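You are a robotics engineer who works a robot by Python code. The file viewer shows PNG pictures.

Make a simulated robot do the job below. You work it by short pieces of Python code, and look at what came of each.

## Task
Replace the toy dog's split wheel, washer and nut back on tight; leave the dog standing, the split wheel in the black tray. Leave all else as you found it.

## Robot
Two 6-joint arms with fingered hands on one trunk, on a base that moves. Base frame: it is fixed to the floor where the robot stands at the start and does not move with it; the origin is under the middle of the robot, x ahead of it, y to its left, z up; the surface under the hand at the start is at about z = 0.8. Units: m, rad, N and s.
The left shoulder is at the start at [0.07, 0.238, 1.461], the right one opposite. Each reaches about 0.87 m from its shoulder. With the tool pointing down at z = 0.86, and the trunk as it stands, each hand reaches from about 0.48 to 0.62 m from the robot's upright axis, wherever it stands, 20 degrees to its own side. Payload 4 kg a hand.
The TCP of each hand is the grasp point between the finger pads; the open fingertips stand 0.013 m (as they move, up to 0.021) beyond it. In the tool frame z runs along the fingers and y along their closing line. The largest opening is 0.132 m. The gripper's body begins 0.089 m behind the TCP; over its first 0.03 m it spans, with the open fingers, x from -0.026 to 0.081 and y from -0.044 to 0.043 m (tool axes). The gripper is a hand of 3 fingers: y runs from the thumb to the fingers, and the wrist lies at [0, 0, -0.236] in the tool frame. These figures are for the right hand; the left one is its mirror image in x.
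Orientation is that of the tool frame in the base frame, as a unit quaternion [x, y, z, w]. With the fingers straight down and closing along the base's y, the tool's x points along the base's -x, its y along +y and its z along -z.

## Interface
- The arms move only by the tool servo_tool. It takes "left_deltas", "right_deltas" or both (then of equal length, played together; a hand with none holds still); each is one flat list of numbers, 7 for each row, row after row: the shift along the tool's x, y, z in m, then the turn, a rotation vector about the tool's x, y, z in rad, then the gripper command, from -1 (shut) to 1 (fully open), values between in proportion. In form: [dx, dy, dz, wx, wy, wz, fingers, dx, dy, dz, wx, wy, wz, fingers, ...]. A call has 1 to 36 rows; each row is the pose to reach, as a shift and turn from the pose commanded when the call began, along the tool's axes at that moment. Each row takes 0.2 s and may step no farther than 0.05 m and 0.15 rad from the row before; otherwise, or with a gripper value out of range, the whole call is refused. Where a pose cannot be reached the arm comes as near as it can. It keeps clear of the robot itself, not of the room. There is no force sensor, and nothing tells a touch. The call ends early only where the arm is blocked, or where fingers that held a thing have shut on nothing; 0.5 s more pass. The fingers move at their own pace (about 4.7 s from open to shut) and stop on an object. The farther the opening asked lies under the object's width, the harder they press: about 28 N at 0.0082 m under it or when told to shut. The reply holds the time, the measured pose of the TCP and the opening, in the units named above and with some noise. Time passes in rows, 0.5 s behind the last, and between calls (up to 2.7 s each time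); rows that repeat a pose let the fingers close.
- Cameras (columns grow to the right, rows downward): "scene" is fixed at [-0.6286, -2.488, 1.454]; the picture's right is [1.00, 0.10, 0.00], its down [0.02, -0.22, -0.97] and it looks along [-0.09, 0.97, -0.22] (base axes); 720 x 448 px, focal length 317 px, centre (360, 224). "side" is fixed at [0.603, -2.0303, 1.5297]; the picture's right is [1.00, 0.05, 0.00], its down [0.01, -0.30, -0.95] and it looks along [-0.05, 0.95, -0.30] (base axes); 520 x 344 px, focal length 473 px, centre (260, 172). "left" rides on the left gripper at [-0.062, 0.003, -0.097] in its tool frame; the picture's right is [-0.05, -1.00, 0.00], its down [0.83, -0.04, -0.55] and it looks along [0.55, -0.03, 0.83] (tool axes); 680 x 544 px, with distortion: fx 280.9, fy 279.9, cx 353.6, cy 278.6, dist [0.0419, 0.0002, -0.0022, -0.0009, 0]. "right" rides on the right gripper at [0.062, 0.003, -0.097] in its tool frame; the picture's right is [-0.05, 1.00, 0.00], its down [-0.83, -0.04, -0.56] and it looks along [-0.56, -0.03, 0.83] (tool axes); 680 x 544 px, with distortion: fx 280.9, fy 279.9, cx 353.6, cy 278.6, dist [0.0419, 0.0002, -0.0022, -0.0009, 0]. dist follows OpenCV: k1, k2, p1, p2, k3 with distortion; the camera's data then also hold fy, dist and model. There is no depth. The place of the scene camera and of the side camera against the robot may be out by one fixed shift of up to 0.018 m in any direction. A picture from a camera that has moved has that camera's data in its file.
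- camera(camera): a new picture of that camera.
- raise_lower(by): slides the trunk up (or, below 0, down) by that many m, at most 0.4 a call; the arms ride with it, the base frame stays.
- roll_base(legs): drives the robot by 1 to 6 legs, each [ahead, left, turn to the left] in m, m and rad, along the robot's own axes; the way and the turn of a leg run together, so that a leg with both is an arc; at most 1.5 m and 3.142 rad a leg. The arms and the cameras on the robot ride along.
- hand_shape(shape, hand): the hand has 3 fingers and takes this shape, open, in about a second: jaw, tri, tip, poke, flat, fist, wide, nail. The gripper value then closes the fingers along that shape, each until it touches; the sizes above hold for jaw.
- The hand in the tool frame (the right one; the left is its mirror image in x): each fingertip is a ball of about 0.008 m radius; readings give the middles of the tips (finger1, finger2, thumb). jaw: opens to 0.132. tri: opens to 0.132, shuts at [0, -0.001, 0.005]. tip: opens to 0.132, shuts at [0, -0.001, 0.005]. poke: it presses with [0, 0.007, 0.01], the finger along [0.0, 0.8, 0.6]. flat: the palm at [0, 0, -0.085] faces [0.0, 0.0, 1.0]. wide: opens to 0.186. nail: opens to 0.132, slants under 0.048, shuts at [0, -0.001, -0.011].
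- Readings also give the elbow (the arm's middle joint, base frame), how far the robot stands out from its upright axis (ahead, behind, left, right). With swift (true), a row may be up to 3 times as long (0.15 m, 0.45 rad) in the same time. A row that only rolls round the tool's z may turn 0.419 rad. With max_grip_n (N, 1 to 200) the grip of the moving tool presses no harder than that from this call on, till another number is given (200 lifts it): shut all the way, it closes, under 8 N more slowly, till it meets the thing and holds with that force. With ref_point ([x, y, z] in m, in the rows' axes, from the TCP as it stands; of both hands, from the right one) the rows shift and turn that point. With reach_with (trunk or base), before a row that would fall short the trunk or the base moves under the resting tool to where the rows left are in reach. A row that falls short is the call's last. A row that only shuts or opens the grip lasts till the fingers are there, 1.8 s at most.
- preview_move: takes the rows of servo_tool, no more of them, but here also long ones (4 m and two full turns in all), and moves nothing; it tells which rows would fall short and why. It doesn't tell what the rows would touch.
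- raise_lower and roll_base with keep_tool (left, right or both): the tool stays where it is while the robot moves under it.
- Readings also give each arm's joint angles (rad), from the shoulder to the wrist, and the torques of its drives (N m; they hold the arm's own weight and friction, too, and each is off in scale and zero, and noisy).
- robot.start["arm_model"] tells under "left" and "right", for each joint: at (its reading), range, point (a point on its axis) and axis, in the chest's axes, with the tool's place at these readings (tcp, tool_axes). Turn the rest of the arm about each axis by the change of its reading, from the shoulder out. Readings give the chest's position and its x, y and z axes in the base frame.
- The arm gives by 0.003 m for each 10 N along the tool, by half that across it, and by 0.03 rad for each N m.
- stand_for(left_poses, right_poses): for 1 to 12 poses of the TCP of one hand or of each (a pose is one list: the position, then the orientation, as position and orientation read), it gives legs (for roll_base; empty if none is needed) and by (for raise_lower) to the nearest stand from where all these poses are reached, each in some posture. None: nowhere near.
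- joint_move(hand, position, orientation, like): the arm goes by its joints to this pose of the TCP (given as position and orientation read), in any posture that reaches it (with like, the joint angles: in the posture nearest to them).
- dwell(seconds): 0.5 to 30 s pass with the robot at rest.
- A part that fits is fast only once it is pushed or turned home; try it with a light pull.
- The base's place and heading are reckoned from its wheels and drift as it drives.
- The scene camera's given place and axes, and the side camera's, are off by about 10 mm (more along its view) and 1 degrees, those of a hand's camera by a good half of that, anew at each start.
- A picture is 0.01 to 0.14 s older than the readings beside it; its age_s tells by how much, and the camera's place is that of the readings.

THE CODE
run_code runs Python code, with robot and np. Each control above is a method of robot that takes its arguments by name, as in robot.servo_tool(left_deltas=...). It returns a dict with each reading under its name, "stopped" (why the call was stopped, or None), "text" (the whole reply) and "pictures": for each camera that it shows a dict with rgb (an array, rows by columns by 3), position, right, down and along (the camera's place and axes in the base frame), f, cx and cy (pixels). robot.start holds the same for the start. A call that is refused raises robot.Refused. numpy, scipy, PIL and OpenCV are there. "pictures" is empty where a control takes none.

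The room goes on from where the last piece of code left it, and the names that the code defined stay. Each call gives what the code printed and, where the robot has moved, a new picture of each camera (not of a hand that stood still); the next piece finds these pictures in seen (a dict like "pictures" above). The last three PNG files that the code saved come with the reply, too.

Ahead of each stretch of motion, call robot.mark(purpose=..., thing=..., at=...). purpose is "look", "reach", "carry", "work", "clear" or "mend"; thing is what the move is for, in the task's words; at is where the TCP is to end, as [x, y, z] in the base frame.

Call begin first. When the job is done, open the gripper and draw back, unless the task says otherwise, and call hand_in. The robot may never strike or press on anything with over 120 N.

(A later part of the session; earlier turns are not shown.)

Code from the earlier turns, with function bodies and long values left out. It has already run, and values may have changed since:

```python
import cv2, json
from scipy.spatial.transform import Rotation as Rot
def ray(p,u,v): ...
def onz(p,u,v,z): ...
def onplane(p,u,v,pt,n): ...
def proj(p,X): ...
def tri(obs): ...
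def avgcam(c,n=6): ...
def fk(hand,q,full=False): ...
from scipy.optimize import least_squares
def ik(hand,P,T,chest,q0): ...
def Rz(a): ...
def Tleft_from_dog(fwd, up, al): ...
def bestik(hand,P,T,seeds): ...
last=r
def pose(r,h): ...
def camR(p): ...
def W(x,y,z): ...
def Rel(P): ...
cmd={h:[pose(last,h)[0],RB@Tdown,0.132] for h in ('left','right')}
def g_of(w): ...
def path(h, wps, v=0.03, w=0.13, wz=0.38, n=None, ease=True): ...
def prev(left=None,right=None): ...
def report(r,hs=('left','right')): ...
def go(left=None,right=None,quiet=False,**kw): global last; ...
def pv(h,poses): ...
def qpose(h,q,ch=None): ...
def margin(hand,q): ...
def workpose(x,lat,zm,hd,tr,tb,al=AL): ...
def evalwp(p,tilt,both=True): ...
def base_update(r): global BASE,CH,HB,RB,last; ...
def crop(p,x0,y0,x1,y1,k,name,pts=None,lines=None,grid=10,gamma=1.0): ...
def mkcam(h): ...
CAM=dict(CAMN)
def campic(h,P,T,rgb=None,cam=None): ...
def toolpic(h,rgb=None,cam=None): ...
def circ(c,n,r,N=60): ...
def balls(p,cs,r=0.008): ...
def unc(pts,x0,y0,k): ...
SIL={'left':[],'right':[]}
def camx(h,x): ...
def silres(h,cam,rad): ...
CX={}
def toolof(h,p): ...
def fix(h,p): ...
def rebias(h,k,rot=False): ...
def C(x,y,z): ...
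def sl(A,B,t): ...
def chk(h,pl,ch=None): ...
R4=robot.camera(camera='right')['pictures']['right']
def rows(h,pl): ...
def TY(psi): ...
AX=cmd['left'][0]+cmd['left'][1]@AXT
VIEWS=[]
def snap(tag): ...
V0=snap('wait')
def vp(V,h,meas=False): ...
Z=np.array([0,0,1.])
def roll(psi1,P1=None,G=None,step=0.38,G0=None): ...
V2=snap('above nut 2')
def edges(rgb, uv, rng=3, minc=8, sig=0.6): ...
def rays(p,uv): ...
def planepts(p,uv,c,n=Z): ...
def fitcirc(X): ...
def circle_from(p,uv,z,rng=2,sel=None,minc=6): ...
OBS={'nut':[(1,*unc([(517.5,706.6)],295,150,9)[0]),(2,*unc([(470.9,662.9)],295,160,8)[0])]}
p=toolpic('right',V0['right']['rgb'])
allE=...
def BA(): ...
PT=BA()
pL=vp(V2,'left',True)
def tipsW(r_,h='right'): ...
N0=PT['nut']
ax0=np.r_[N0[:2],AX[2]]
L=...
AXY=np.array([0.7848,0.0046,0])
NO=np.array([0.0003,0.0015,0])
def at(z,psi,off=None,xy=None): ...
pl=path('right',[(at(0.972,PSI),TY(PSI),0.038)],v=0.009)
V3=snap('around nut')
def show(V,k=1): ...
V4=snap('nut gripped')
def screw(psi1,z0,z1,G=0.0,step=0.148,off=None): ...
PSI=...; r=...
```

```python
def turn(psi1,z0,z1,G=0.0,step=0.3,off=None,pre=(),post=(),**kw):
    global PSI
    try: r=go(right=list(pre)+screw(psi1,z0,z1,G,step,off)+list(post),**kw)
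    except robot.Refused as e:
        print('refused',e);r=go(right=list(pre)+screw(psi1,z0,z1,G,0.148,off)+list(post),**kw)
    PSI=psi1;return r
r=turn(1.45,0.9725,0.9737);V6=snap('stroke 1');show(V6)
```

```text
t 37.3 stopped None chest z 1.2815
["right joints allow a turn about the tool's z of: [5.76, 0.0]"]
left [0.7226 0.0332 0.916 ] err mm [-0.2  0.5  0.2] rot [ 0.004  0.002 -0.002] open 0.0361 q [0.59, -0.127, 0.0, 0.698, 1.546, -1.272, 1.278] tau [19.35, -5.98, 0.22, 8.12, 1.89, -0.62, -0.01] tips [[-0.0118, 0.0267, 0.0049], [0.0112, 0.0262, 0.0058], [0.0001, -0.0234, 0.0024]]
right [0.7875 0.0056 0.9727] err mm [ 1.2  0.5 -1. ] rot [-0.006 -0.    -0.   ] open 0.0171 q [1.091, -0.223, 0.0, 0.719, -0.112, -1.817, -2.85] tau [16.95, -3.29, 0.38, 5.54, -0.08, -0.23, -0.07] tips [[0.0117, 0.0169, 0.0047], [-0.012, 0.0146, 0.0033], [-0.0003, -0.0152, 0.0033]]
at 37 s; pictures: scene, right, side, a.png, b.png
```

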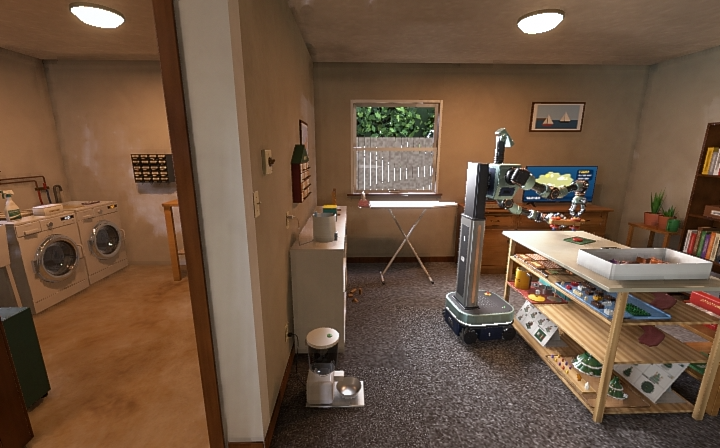

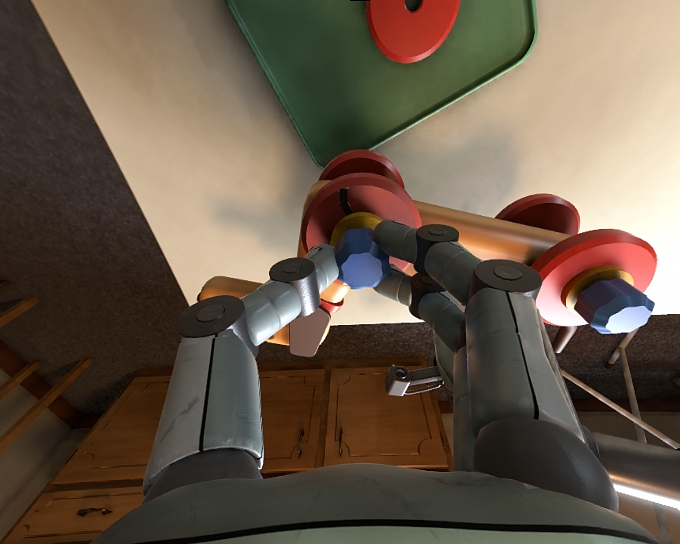

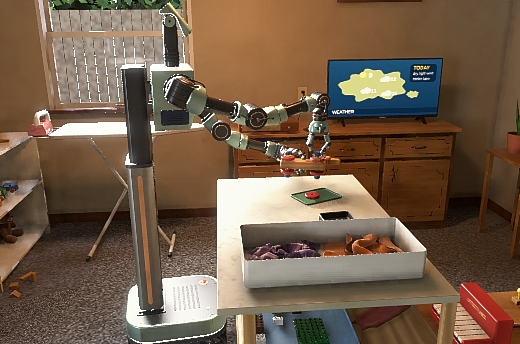

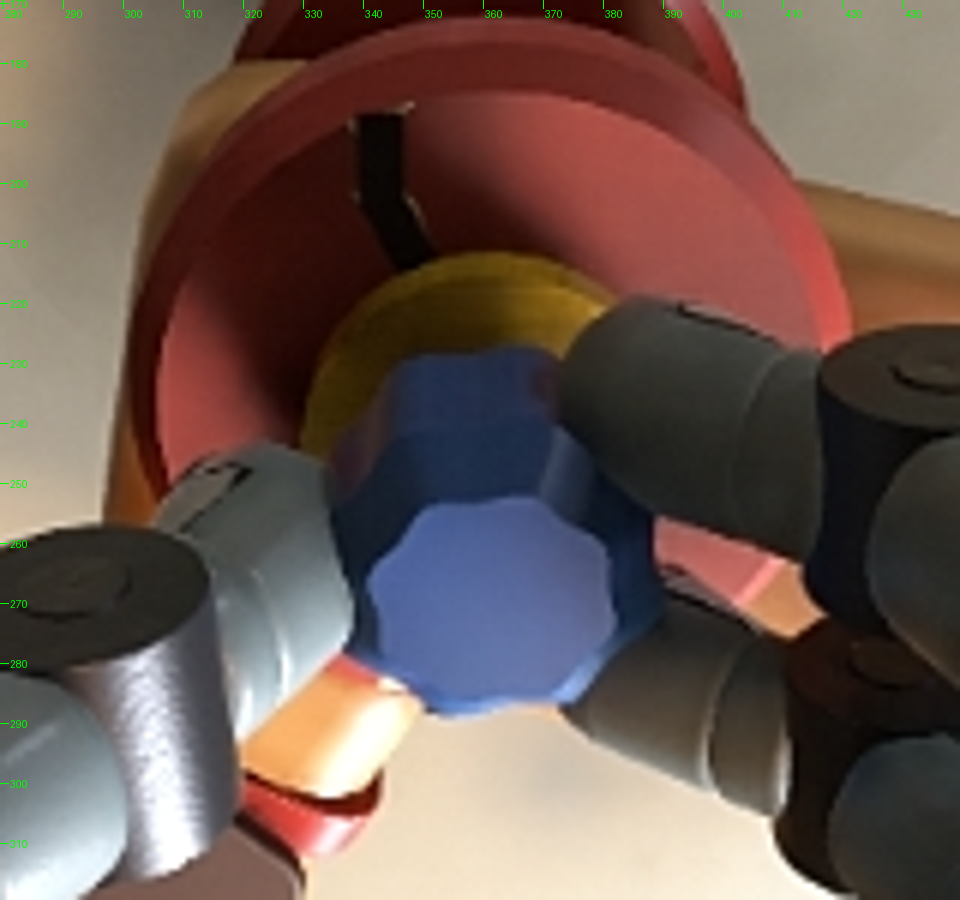

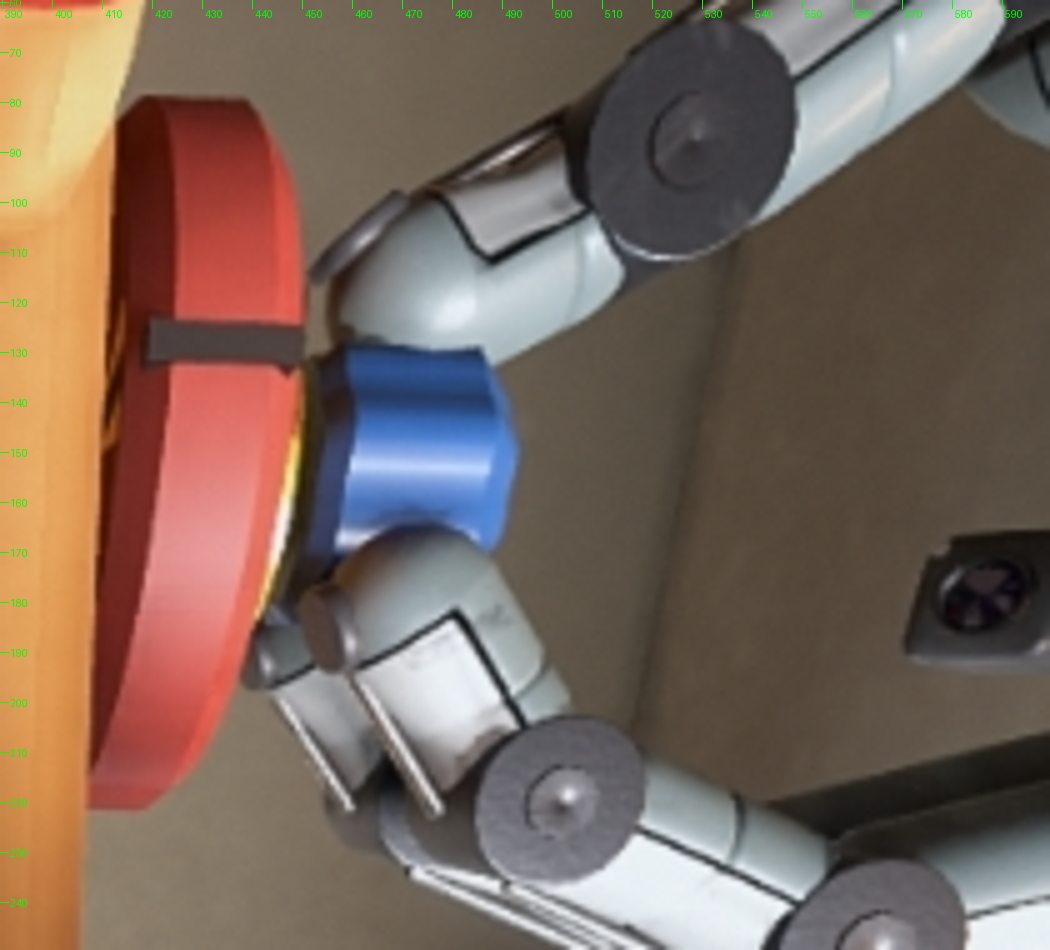

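```python
AXY=np.array([0.7851,0.0046,0]);NO=np.array([0.0003,0.0018,0])
r=go(right=[(cmd['right'][0],TY(PSI),0.036)],quiet=True);V7=snap('released 1')
r=turn(-4.25,0.9737,0.9745,G=0.036,step=0.39);V8=snap('rewound 1');show(V8)
```

```text
t 41.9 stopped None chest z 1.2815
["right joints allow a turn about the tool's z of: [0.0, -5.76]"]
left [0.7226 0.0331 0.916 ] err mm [-0.2  0.4  0.2] rot [ 0.003  0.008 -0.002] open 0.0361 q [0.59, -0.127, 0.0, 0.698, 1.546, -1.272, 1.281] tau [19.18, -5.85, 0.17, 8.0, 1.9, -0.75, -0.16] tips [[-0.0118, 0.0267, 0.0049], [0.0112, 0.0262, 0.0058], [0.0001, -0.0234, 0.0024]]
right [0.787  0.0061 0.9739] err mm [ 0.7  0.1 -0.6] rot [-0.001  0.003 -0.002] open 0.0377 q [1.089, -0.223, 0.0, 0.726, -0.106, -1.822, 2.854] tau [17.36, -2.97, 0.36, 5.98, -0.12, -0.07, -0.03] tips [[0.0114, 0.0263, 0.0045], [-0.0115, 0.0257, 0.0052], [0.0004, -0.0265, 0.0033]]
at 42 s; pictures: scene, right, side, a.png, b.png
```

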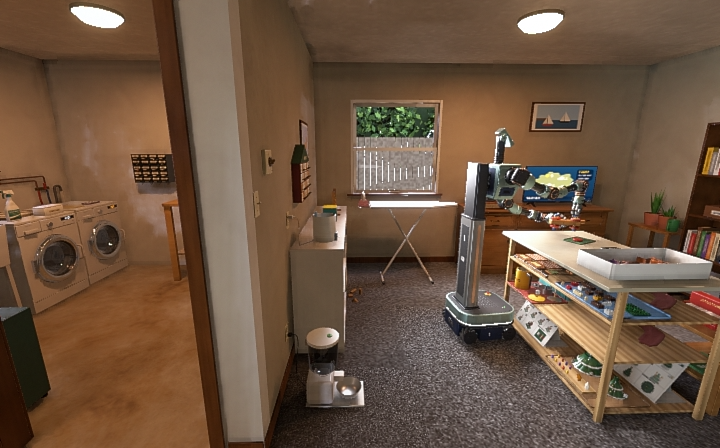

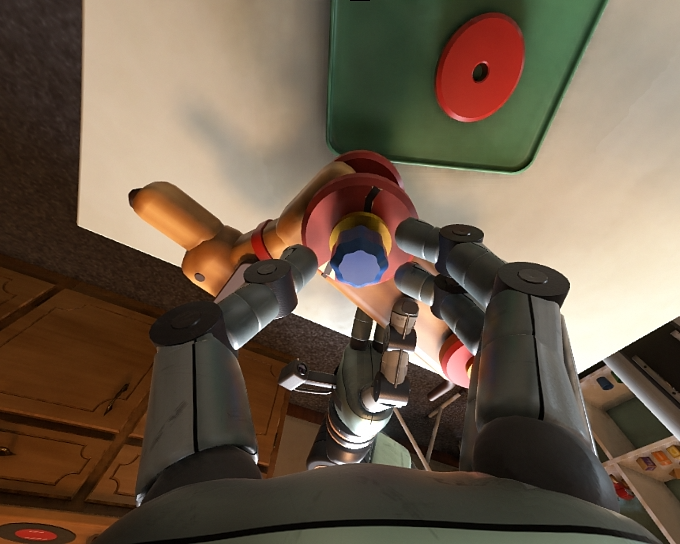

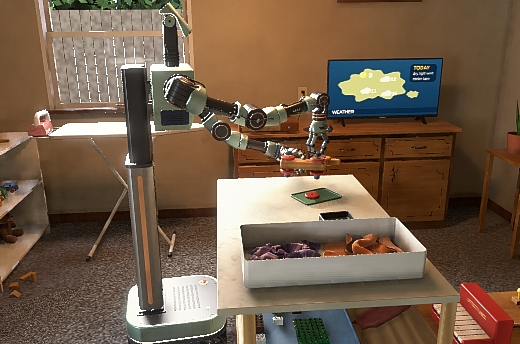

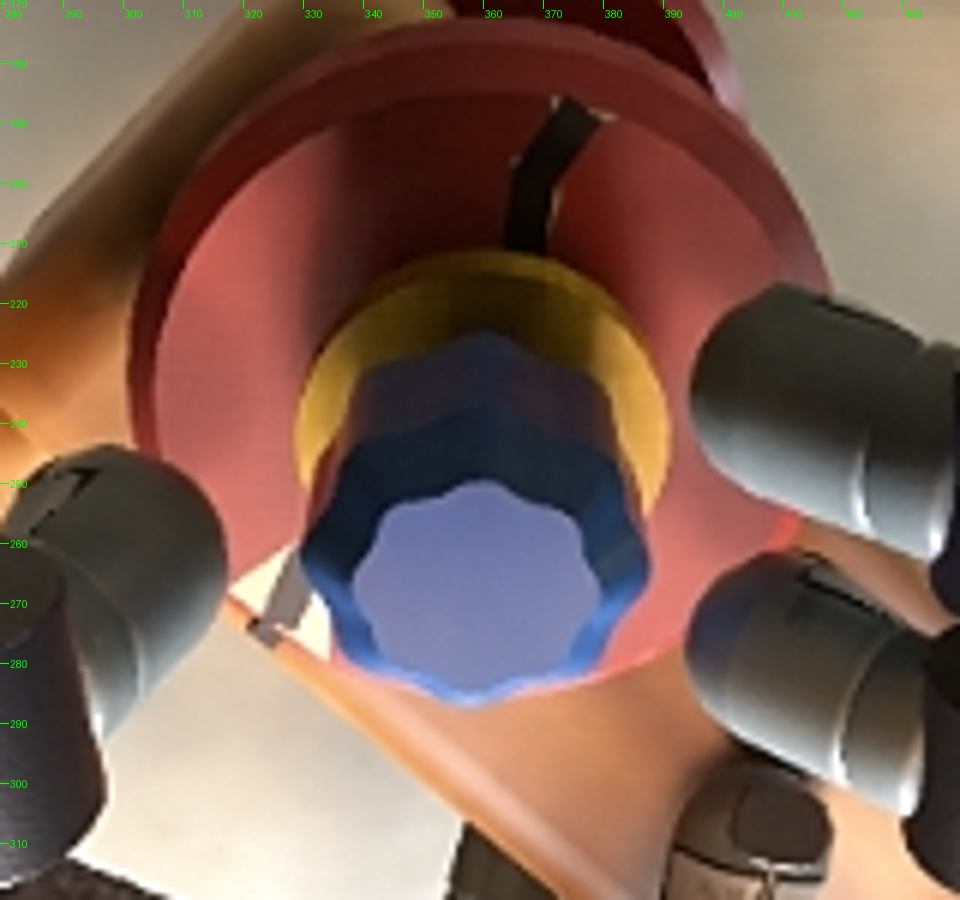

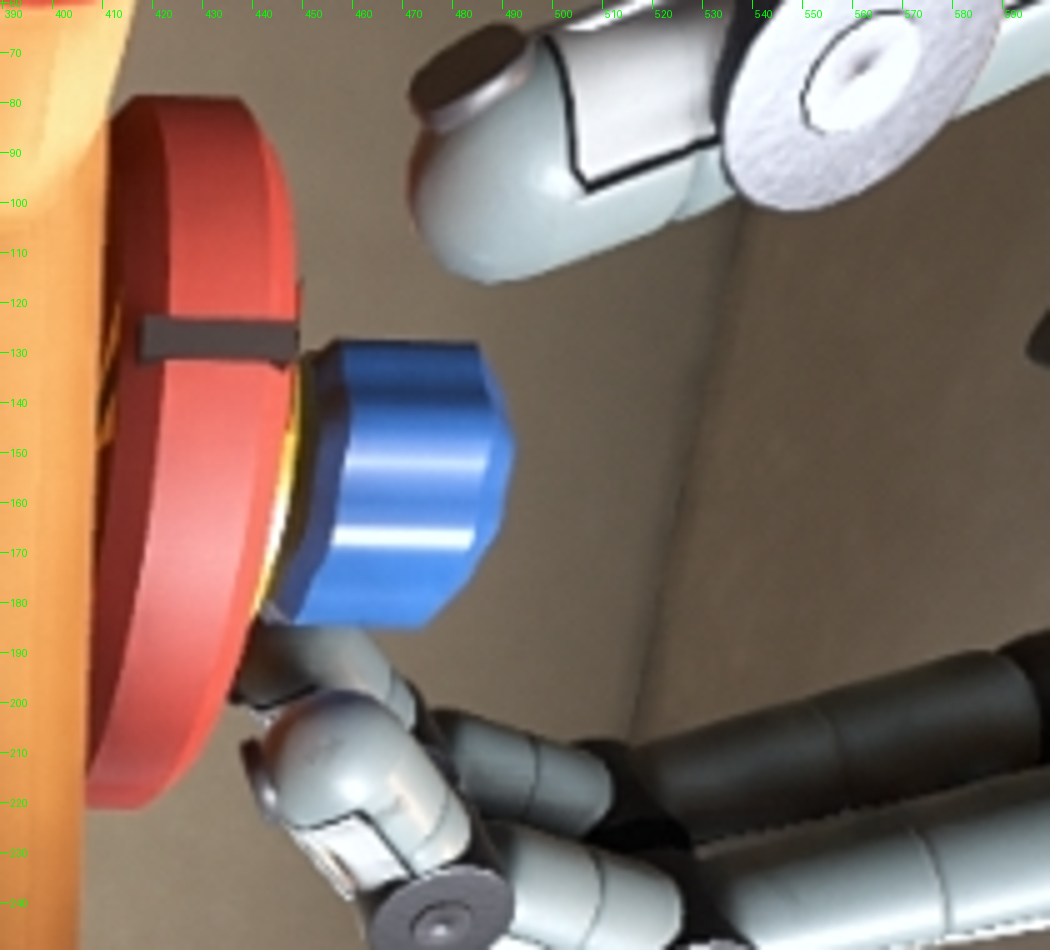

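```python
def shiftof(a,b,box,m=12):
    x0,y0,x1,y1=box;f=lambda im:cv2.GaussianBlur(im.astype(np.float32)/(im.astype(np.float32).sum(2,keepdims=True)+30),(0,0),0.8)
    c=cv2.matchTemplate(f(b)[y0-m:y1+m,x0-m:x1+m],f(a)[y0:y1,x0:x1],cv2.TM_CCOEFF_NORMED);j,i=np.unravel_index(c.argmax(),c.shape)
    if not(0<i<2*m and 0<j<2*m): return None
    sub=lambda l,c_,r_:0.5*(l-r_)/(l-2*c_+r_)
    return np.round([i-m+sub(*c[j,i-1:i+2]),j-m+sub(*c[j-1:j+2,i]),c.max()],2)
def state(V):
    a=V0['left']['rgb'];b=V['left']['rgb'];im=b.astype(int)
    m=(im[:,:,2]>im[:,:,0]*1.6+8)&(im[:,:,2]>im[:,:,1]*1.25);m[:110]=0;m[200:]=0;m[:,:430]=0
    ys,xs=np.nonzero(m)
    print(V['tag'],'collar',shiftof(a,b,(285,14,440,70)),'low wheel',shiftof(a,b,(218,65,310,225)),'rear',shiftof(a,b,(245,350,440,510)),'nut u max',np.percentile(xs,99.5) if len(xs) else None)
r=go(right=[(cmd['right'][0],TY(PSI),0.0)],quiet=True)
r=turn(1.45,0.9745,0.9778);V9=snap('stroke 2');show(V9)
for V in VIEWS[2:]: state(V)
```

```text
t 48.1 stopped None chest z 1.2815
["right joints allow a turn about the tool's z of: [5.76, 0.0]"]
left [0.7226 0.0329 0.9163] err mm [-0.2  0.2  0.5] rot [ 0.001  0.003 -0.003] open 0.0361 q [0.59, -0.127, 0.0, 0.698, 1.548, -1.272, 1.278] tau [18.25, -4.77, 0.22, 7.33, 1.52, -0.68, -0.09] tips [[-0.0118, 0.0267, 0.0049], [0.0112, 0.0262, 0.0058], [0.0001, -0.0234, 0.0024]]
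right [0.786  0.0037 0.9768] err mm [-0.9 -1.4 -1. ] rot [-0.003  0.003  0.004] open 0.0179 q [1.098, -0.222, 0.0, 0.719, -0.106, -1.826, -2.854] tau [18.46, -2.13, 0.47, 6.27, -0.17, 0.02, -0.1] tips [[0.012, 0.0164, 0.0044], [-0.0124, 0.0148, 0.0048], [0.0004, -0.0165, 0.0035]]
above nut 2 collar [-0.05  0.    1.  ] low wheel [0.08 0.29 0.99] rear [0.02 0.04 1.  ] nut u max 486.0
around nut collar [-0.07  0.    1.  ] low wheel [0.05 0.28 0.99] rear [0.02 0.03 1.  ] nut u max 486.0
nut gripped collar [0.24 0.3  0.99] low wheel [0.65 1.33 0.99] rear [-0.45  1.69  0.98] nut u max 485.0
quarter collar [ 0.98 -0.15  0.99] low wheel [ 0.22 -0.35  0.99] rear [-0.15 -1.32  0.99] nut u max 489.0
stroke 1 collar [2.32 0.29 0.99] low wheel [ 0.72 -0.31  0.99] rear [-1.17 -1.17  0.99] nut u max 492.0
released 1 collar [ 0.02 -0.06  1.  ] low wheel [ 0.08 -0.09  0.99] rear [-0.14 -0.65  1.  ] nut u max 491.0
rewound 1 collar [ 0.04 -0.09  1.  ] low wheel [ 0.06 -0.1   0.99] rear [-0.14 -0.71  1.  ] nut u max 491.0
stroke 2 collar [1.01 0.06 0.99] low wheel [ 0.39 -0.49  0.99] rear [-0.66 -1.04  0.99] nut u max 497.0
at 48 s; pictures: scene, right, side, a.png, b.png
```

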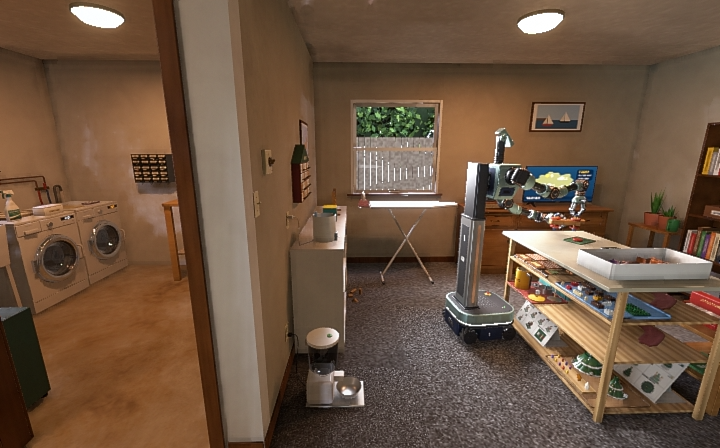

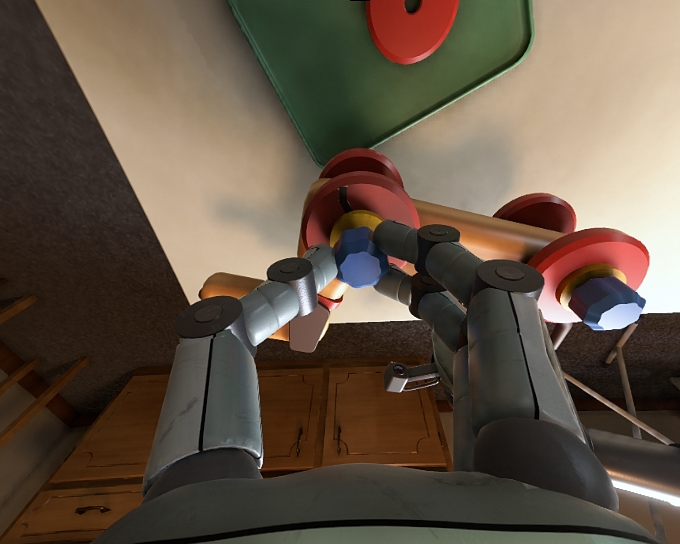

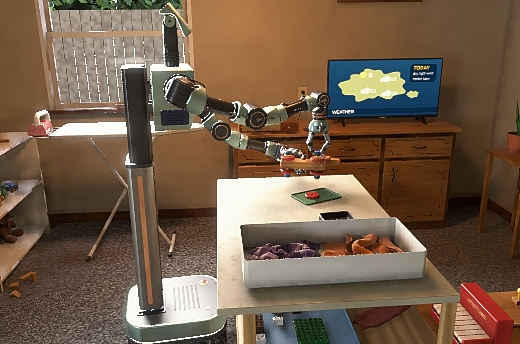

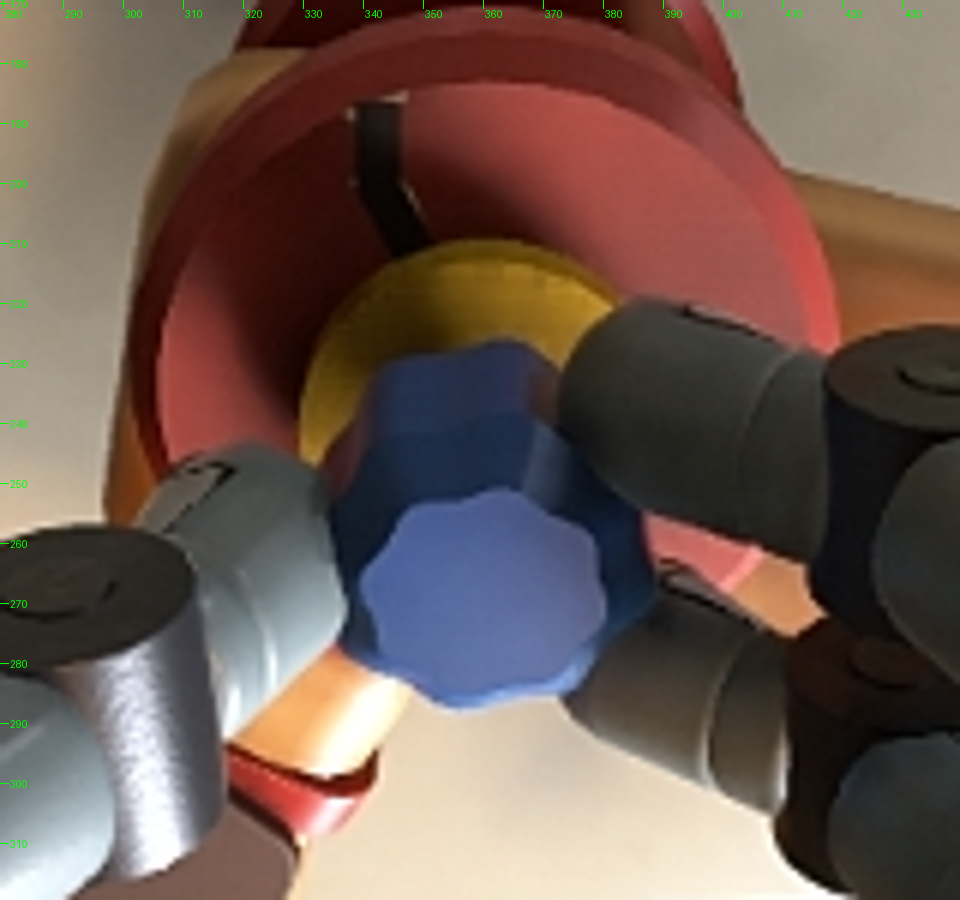

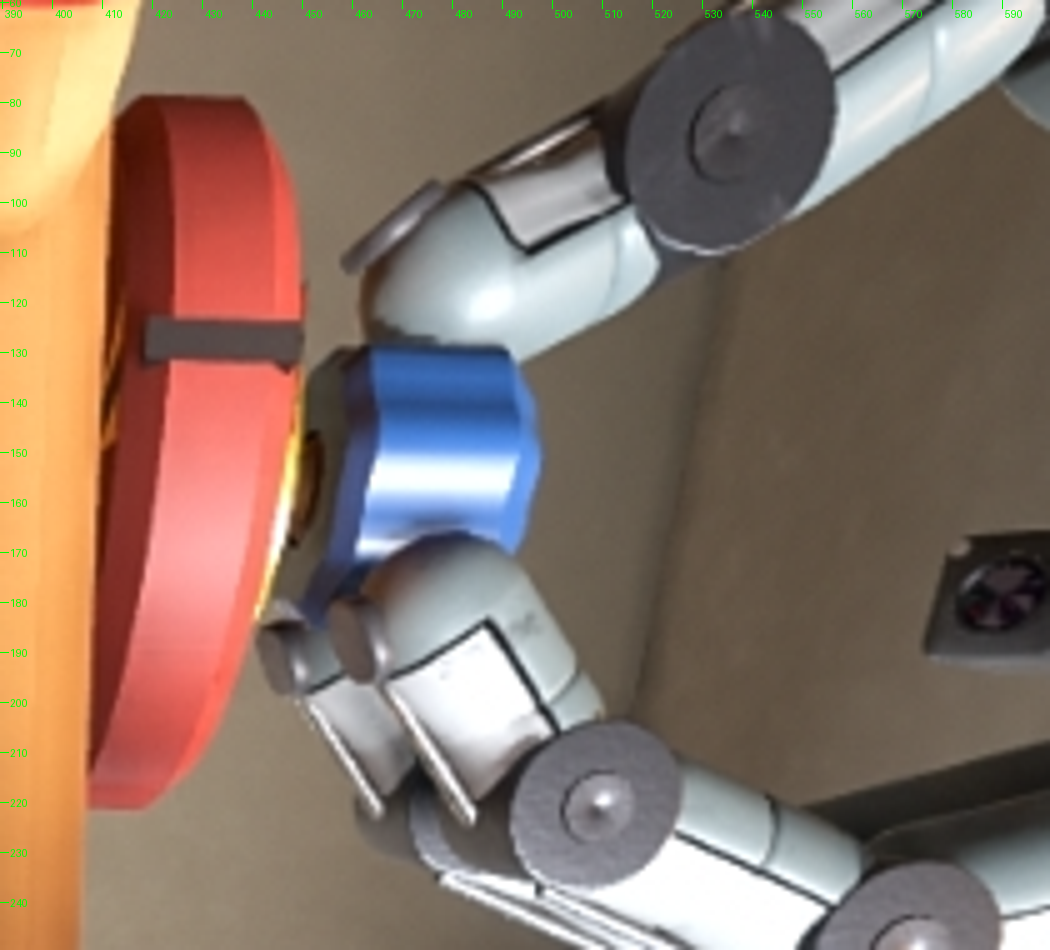

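```python
r=turn(-4.25,0.977,0.9765,G=0.036,step=0.39,pre=[(cmd['right'][0],TY(PSI),0.036)],quiet=True);V10=snap('rewound 2');state(V10)
r=turn(1.45,0.9765,0.9805,pre=[(cmd['right'][0],TY(PSI),0.0)]);V11=snap('stroke 3');state(V11)
show(V11);crop(V10['left'],390,60,600,250,5,'c.png')
```

```text
rewound 2 collar [ 0.17 -0.08  1.  ] low wheel [ 0.09 -0.15  0.99] rear [ 0.08 -0.77  0.99] nut u max 496.0
t 58.1 stopped None chest z 1.2815
["right joints allow a turn about the tool's z of: [5.76, 0.0]"]
left [0.7217 0.0331 0.9148] err mm [-1.1  0.4 -1. ] rot [ 0.001  0.002 -0.002] open 0.0358 q [0.592, -0.127, 0.0, 0.696, 1.548, -1.272, 1.276] tau [17.04, -4.62, 0.28, 7.11, 1.31, -0.63, -0.01] tips [[-0.0114, 0.0262, 0.0052], [0.0112, 0.0262, 0.0058], [0.0001, -0.0234, 0.0024]]
right [0.7852 0.0058 0.978 ] err mm [-1.7  0.7 -2.5] rot [-0.002  0.007  0.004] open 0.0176 q [1.098, -0.223, 0.0, 0.726, -0.106, -1.834, -2.855] tau [18.91, -1.41, 0.18, 6.7, -0.42, 0.06, -0.08] tips [[0.012, 0.0163, 0.0049], [-0.0121, 0.0141, 0.0052], [0.0007, -0.0155, 0.0034]]
stroke 3 collar [4.15 0.42 0.98] low wheel [1.58 0.14 0.97] rear [-0.59 -0.16  0.99] nut u max 501.0
at 58 s; pictures: scene, side, a.png, b.png, c.png
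```

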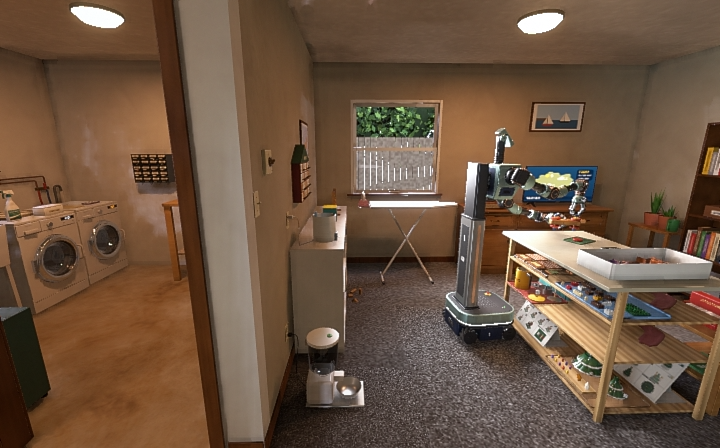

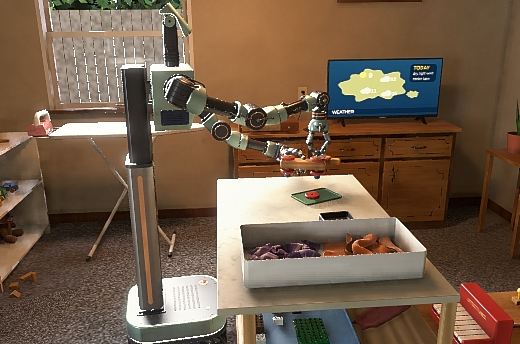

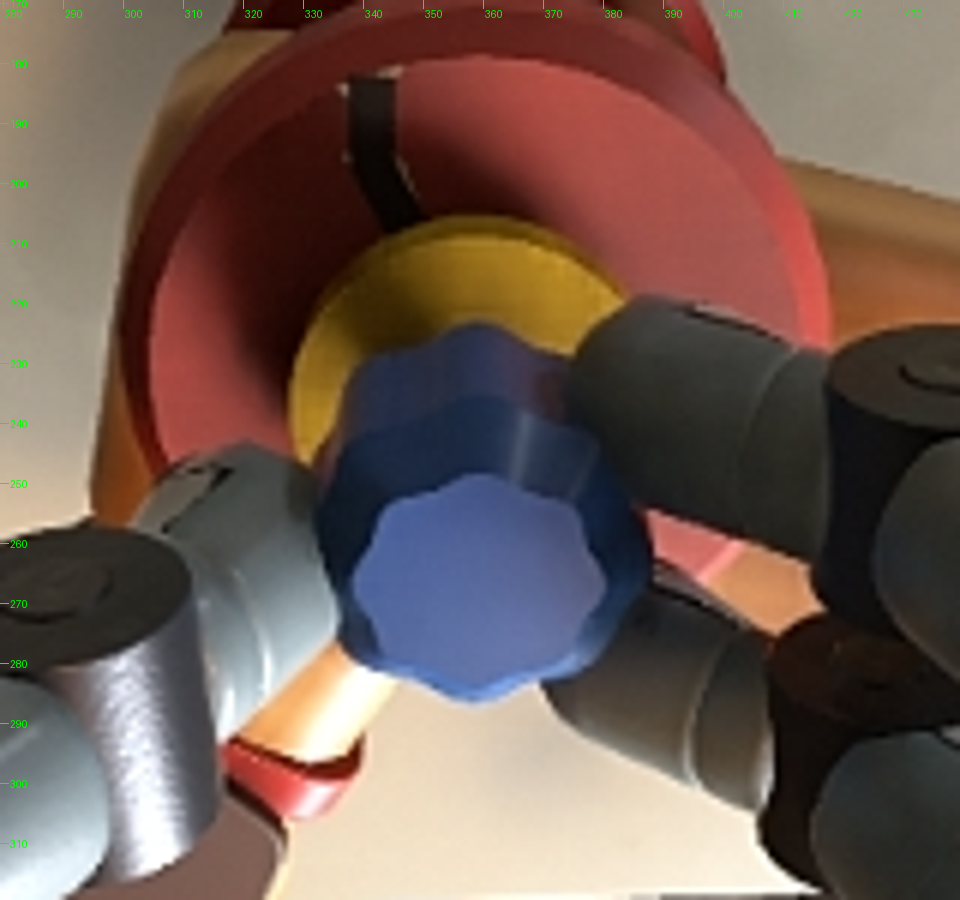

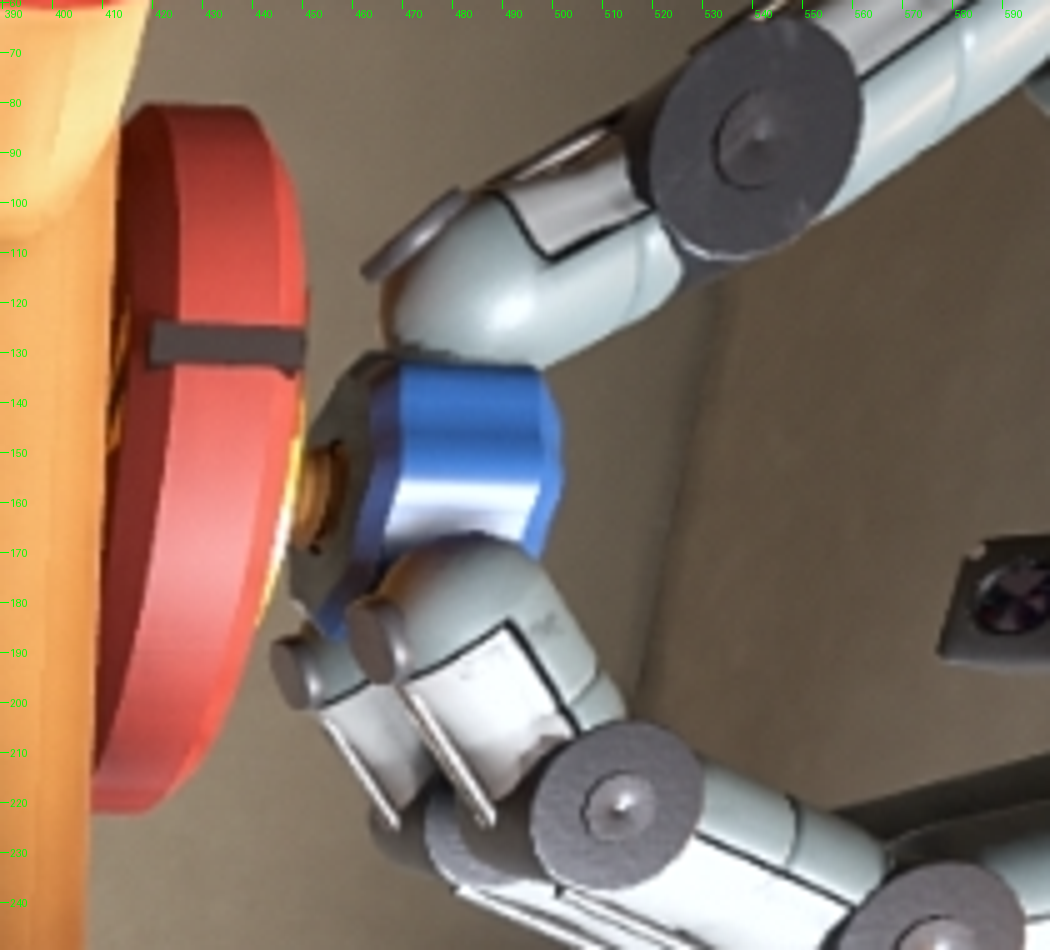

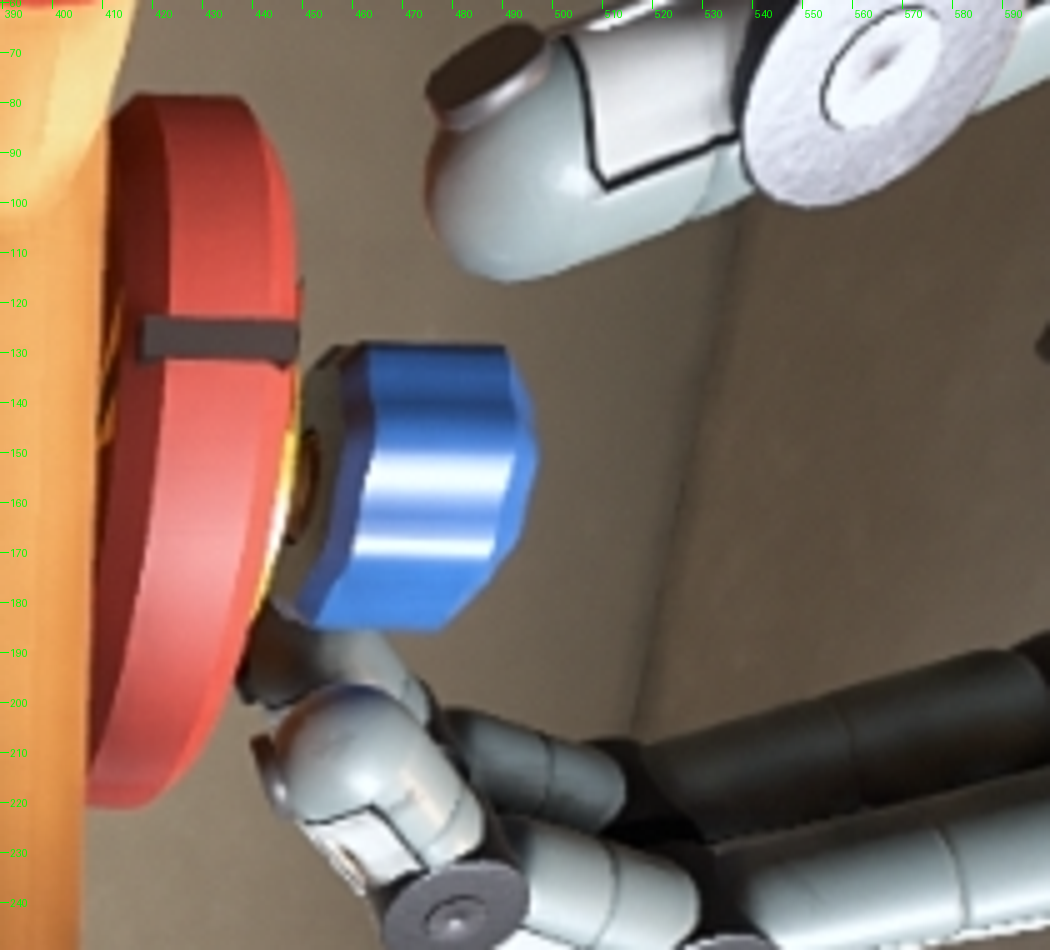

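```python
r=turn(-4.25,0.979,0.9785,G=0.036,step=0.39,pre=[(at(0.979,PSI),TY(PSI),0.0),(at(0.979,PSI),TY(PSI),0.036)],quiet=True);V12=snap('rewound 3');state(V12)
show(V12)
```

```text
rewound 3 collar [ 0.62 -0.05  0.99] low wheel [ 0.11 -0.36  0.99] rear [ 0.82 -1.23  0.99] nut u max 501.0
at 63 s; pictures: scene, right, side, a.png, b.png
```

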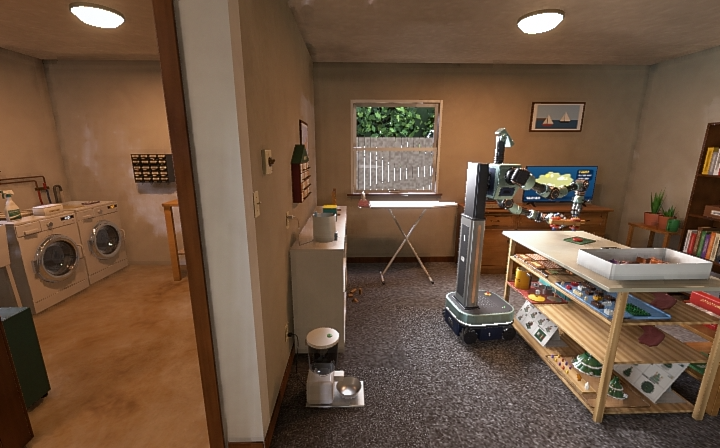

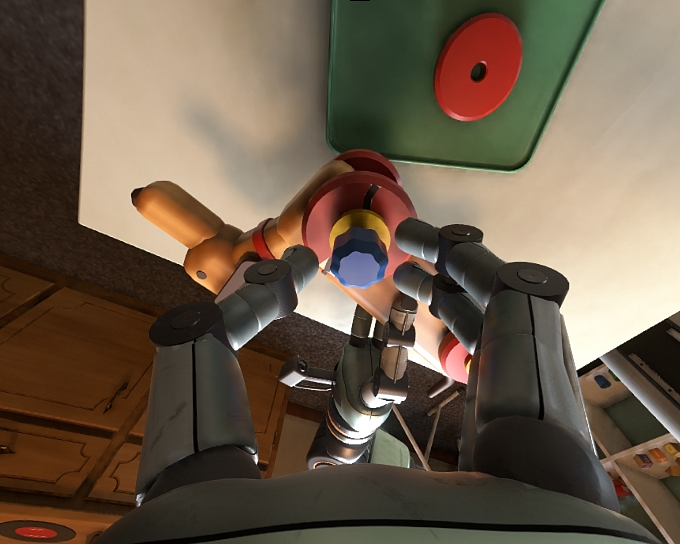

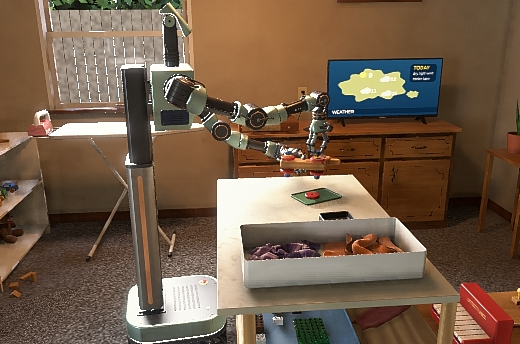

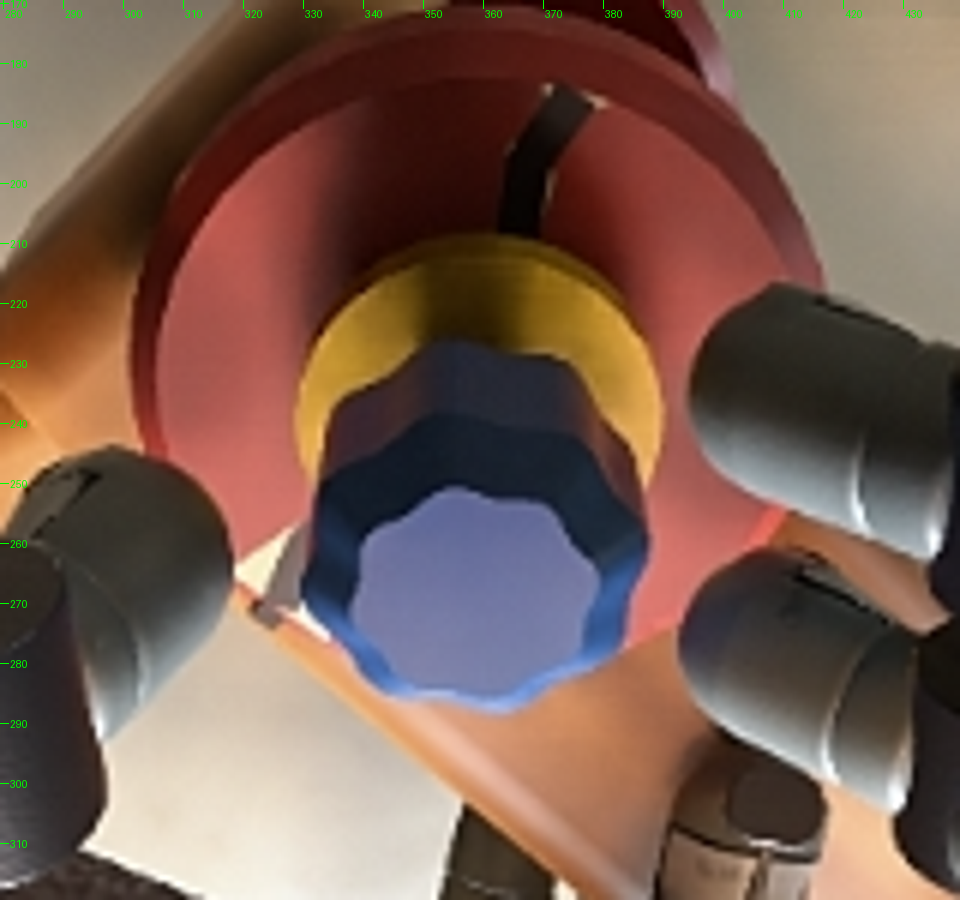

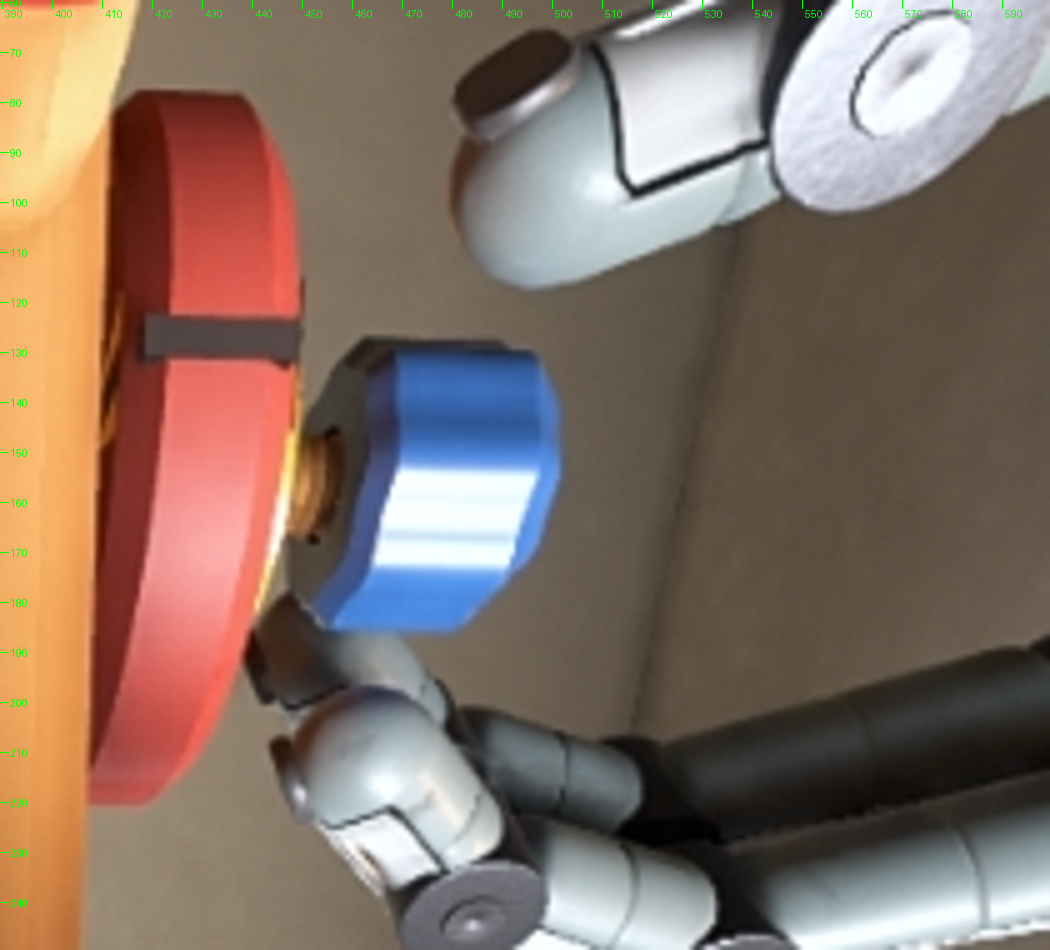

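```python
r=turn(-1.0,0.9785,0.9815,pre=[(cmd['right'][0],TY(PSI),0.0)]);V13=snap('stroke 4a');state(V13)
show(V13)
```

```text
t 66.5 stopped None chest z 1.2815
["right joints allow a turn about the tool's z of: [3.316, -2.443]"]
left [0.7218 0.0342 0.9152] err mm [-1.   1.5 -0.6] rot [ 0.001  0.008 -0.001] open 0.0358 q [0.59, -0.127, 0.0, 0.698, 1.546, -1.272, 1.281] tau [19.49, -6.08, 0.23, 8.01, 1.88, -0.76, -0.14] tips [[-0.0114, 0.0262, 0.0052], [0.0112, 0.0262, 0.0058], [0.0001, -0.0234, 0.0024]]
right [0.7828 0.003  0.9822] err mm [-1.3 -0.1  0.7] rot [-0.     0.004  0.001] open 0.0173 q [1.079, -0.223, 0.0, 0.77, -0.108, -1.857, -0.407] tau [16.29, -2.66, 0.32, 6.29, -0.05, -0.11, -0.07] tips [[0.012, 0.0145, 0.0047], [-0.0118, 0.0142, 0.0053], [0.0, -0.0159, 0.0032]]
stroke 4a collar [ 0.31 -0.09  1.  ] low wheel [ 0.07 -0.22  0.99] rear [ 0.87 -1.07  0.99] nut u max 506.65999999999997
at 67 s; pictures: scene, right, side, a.png, b.png
```

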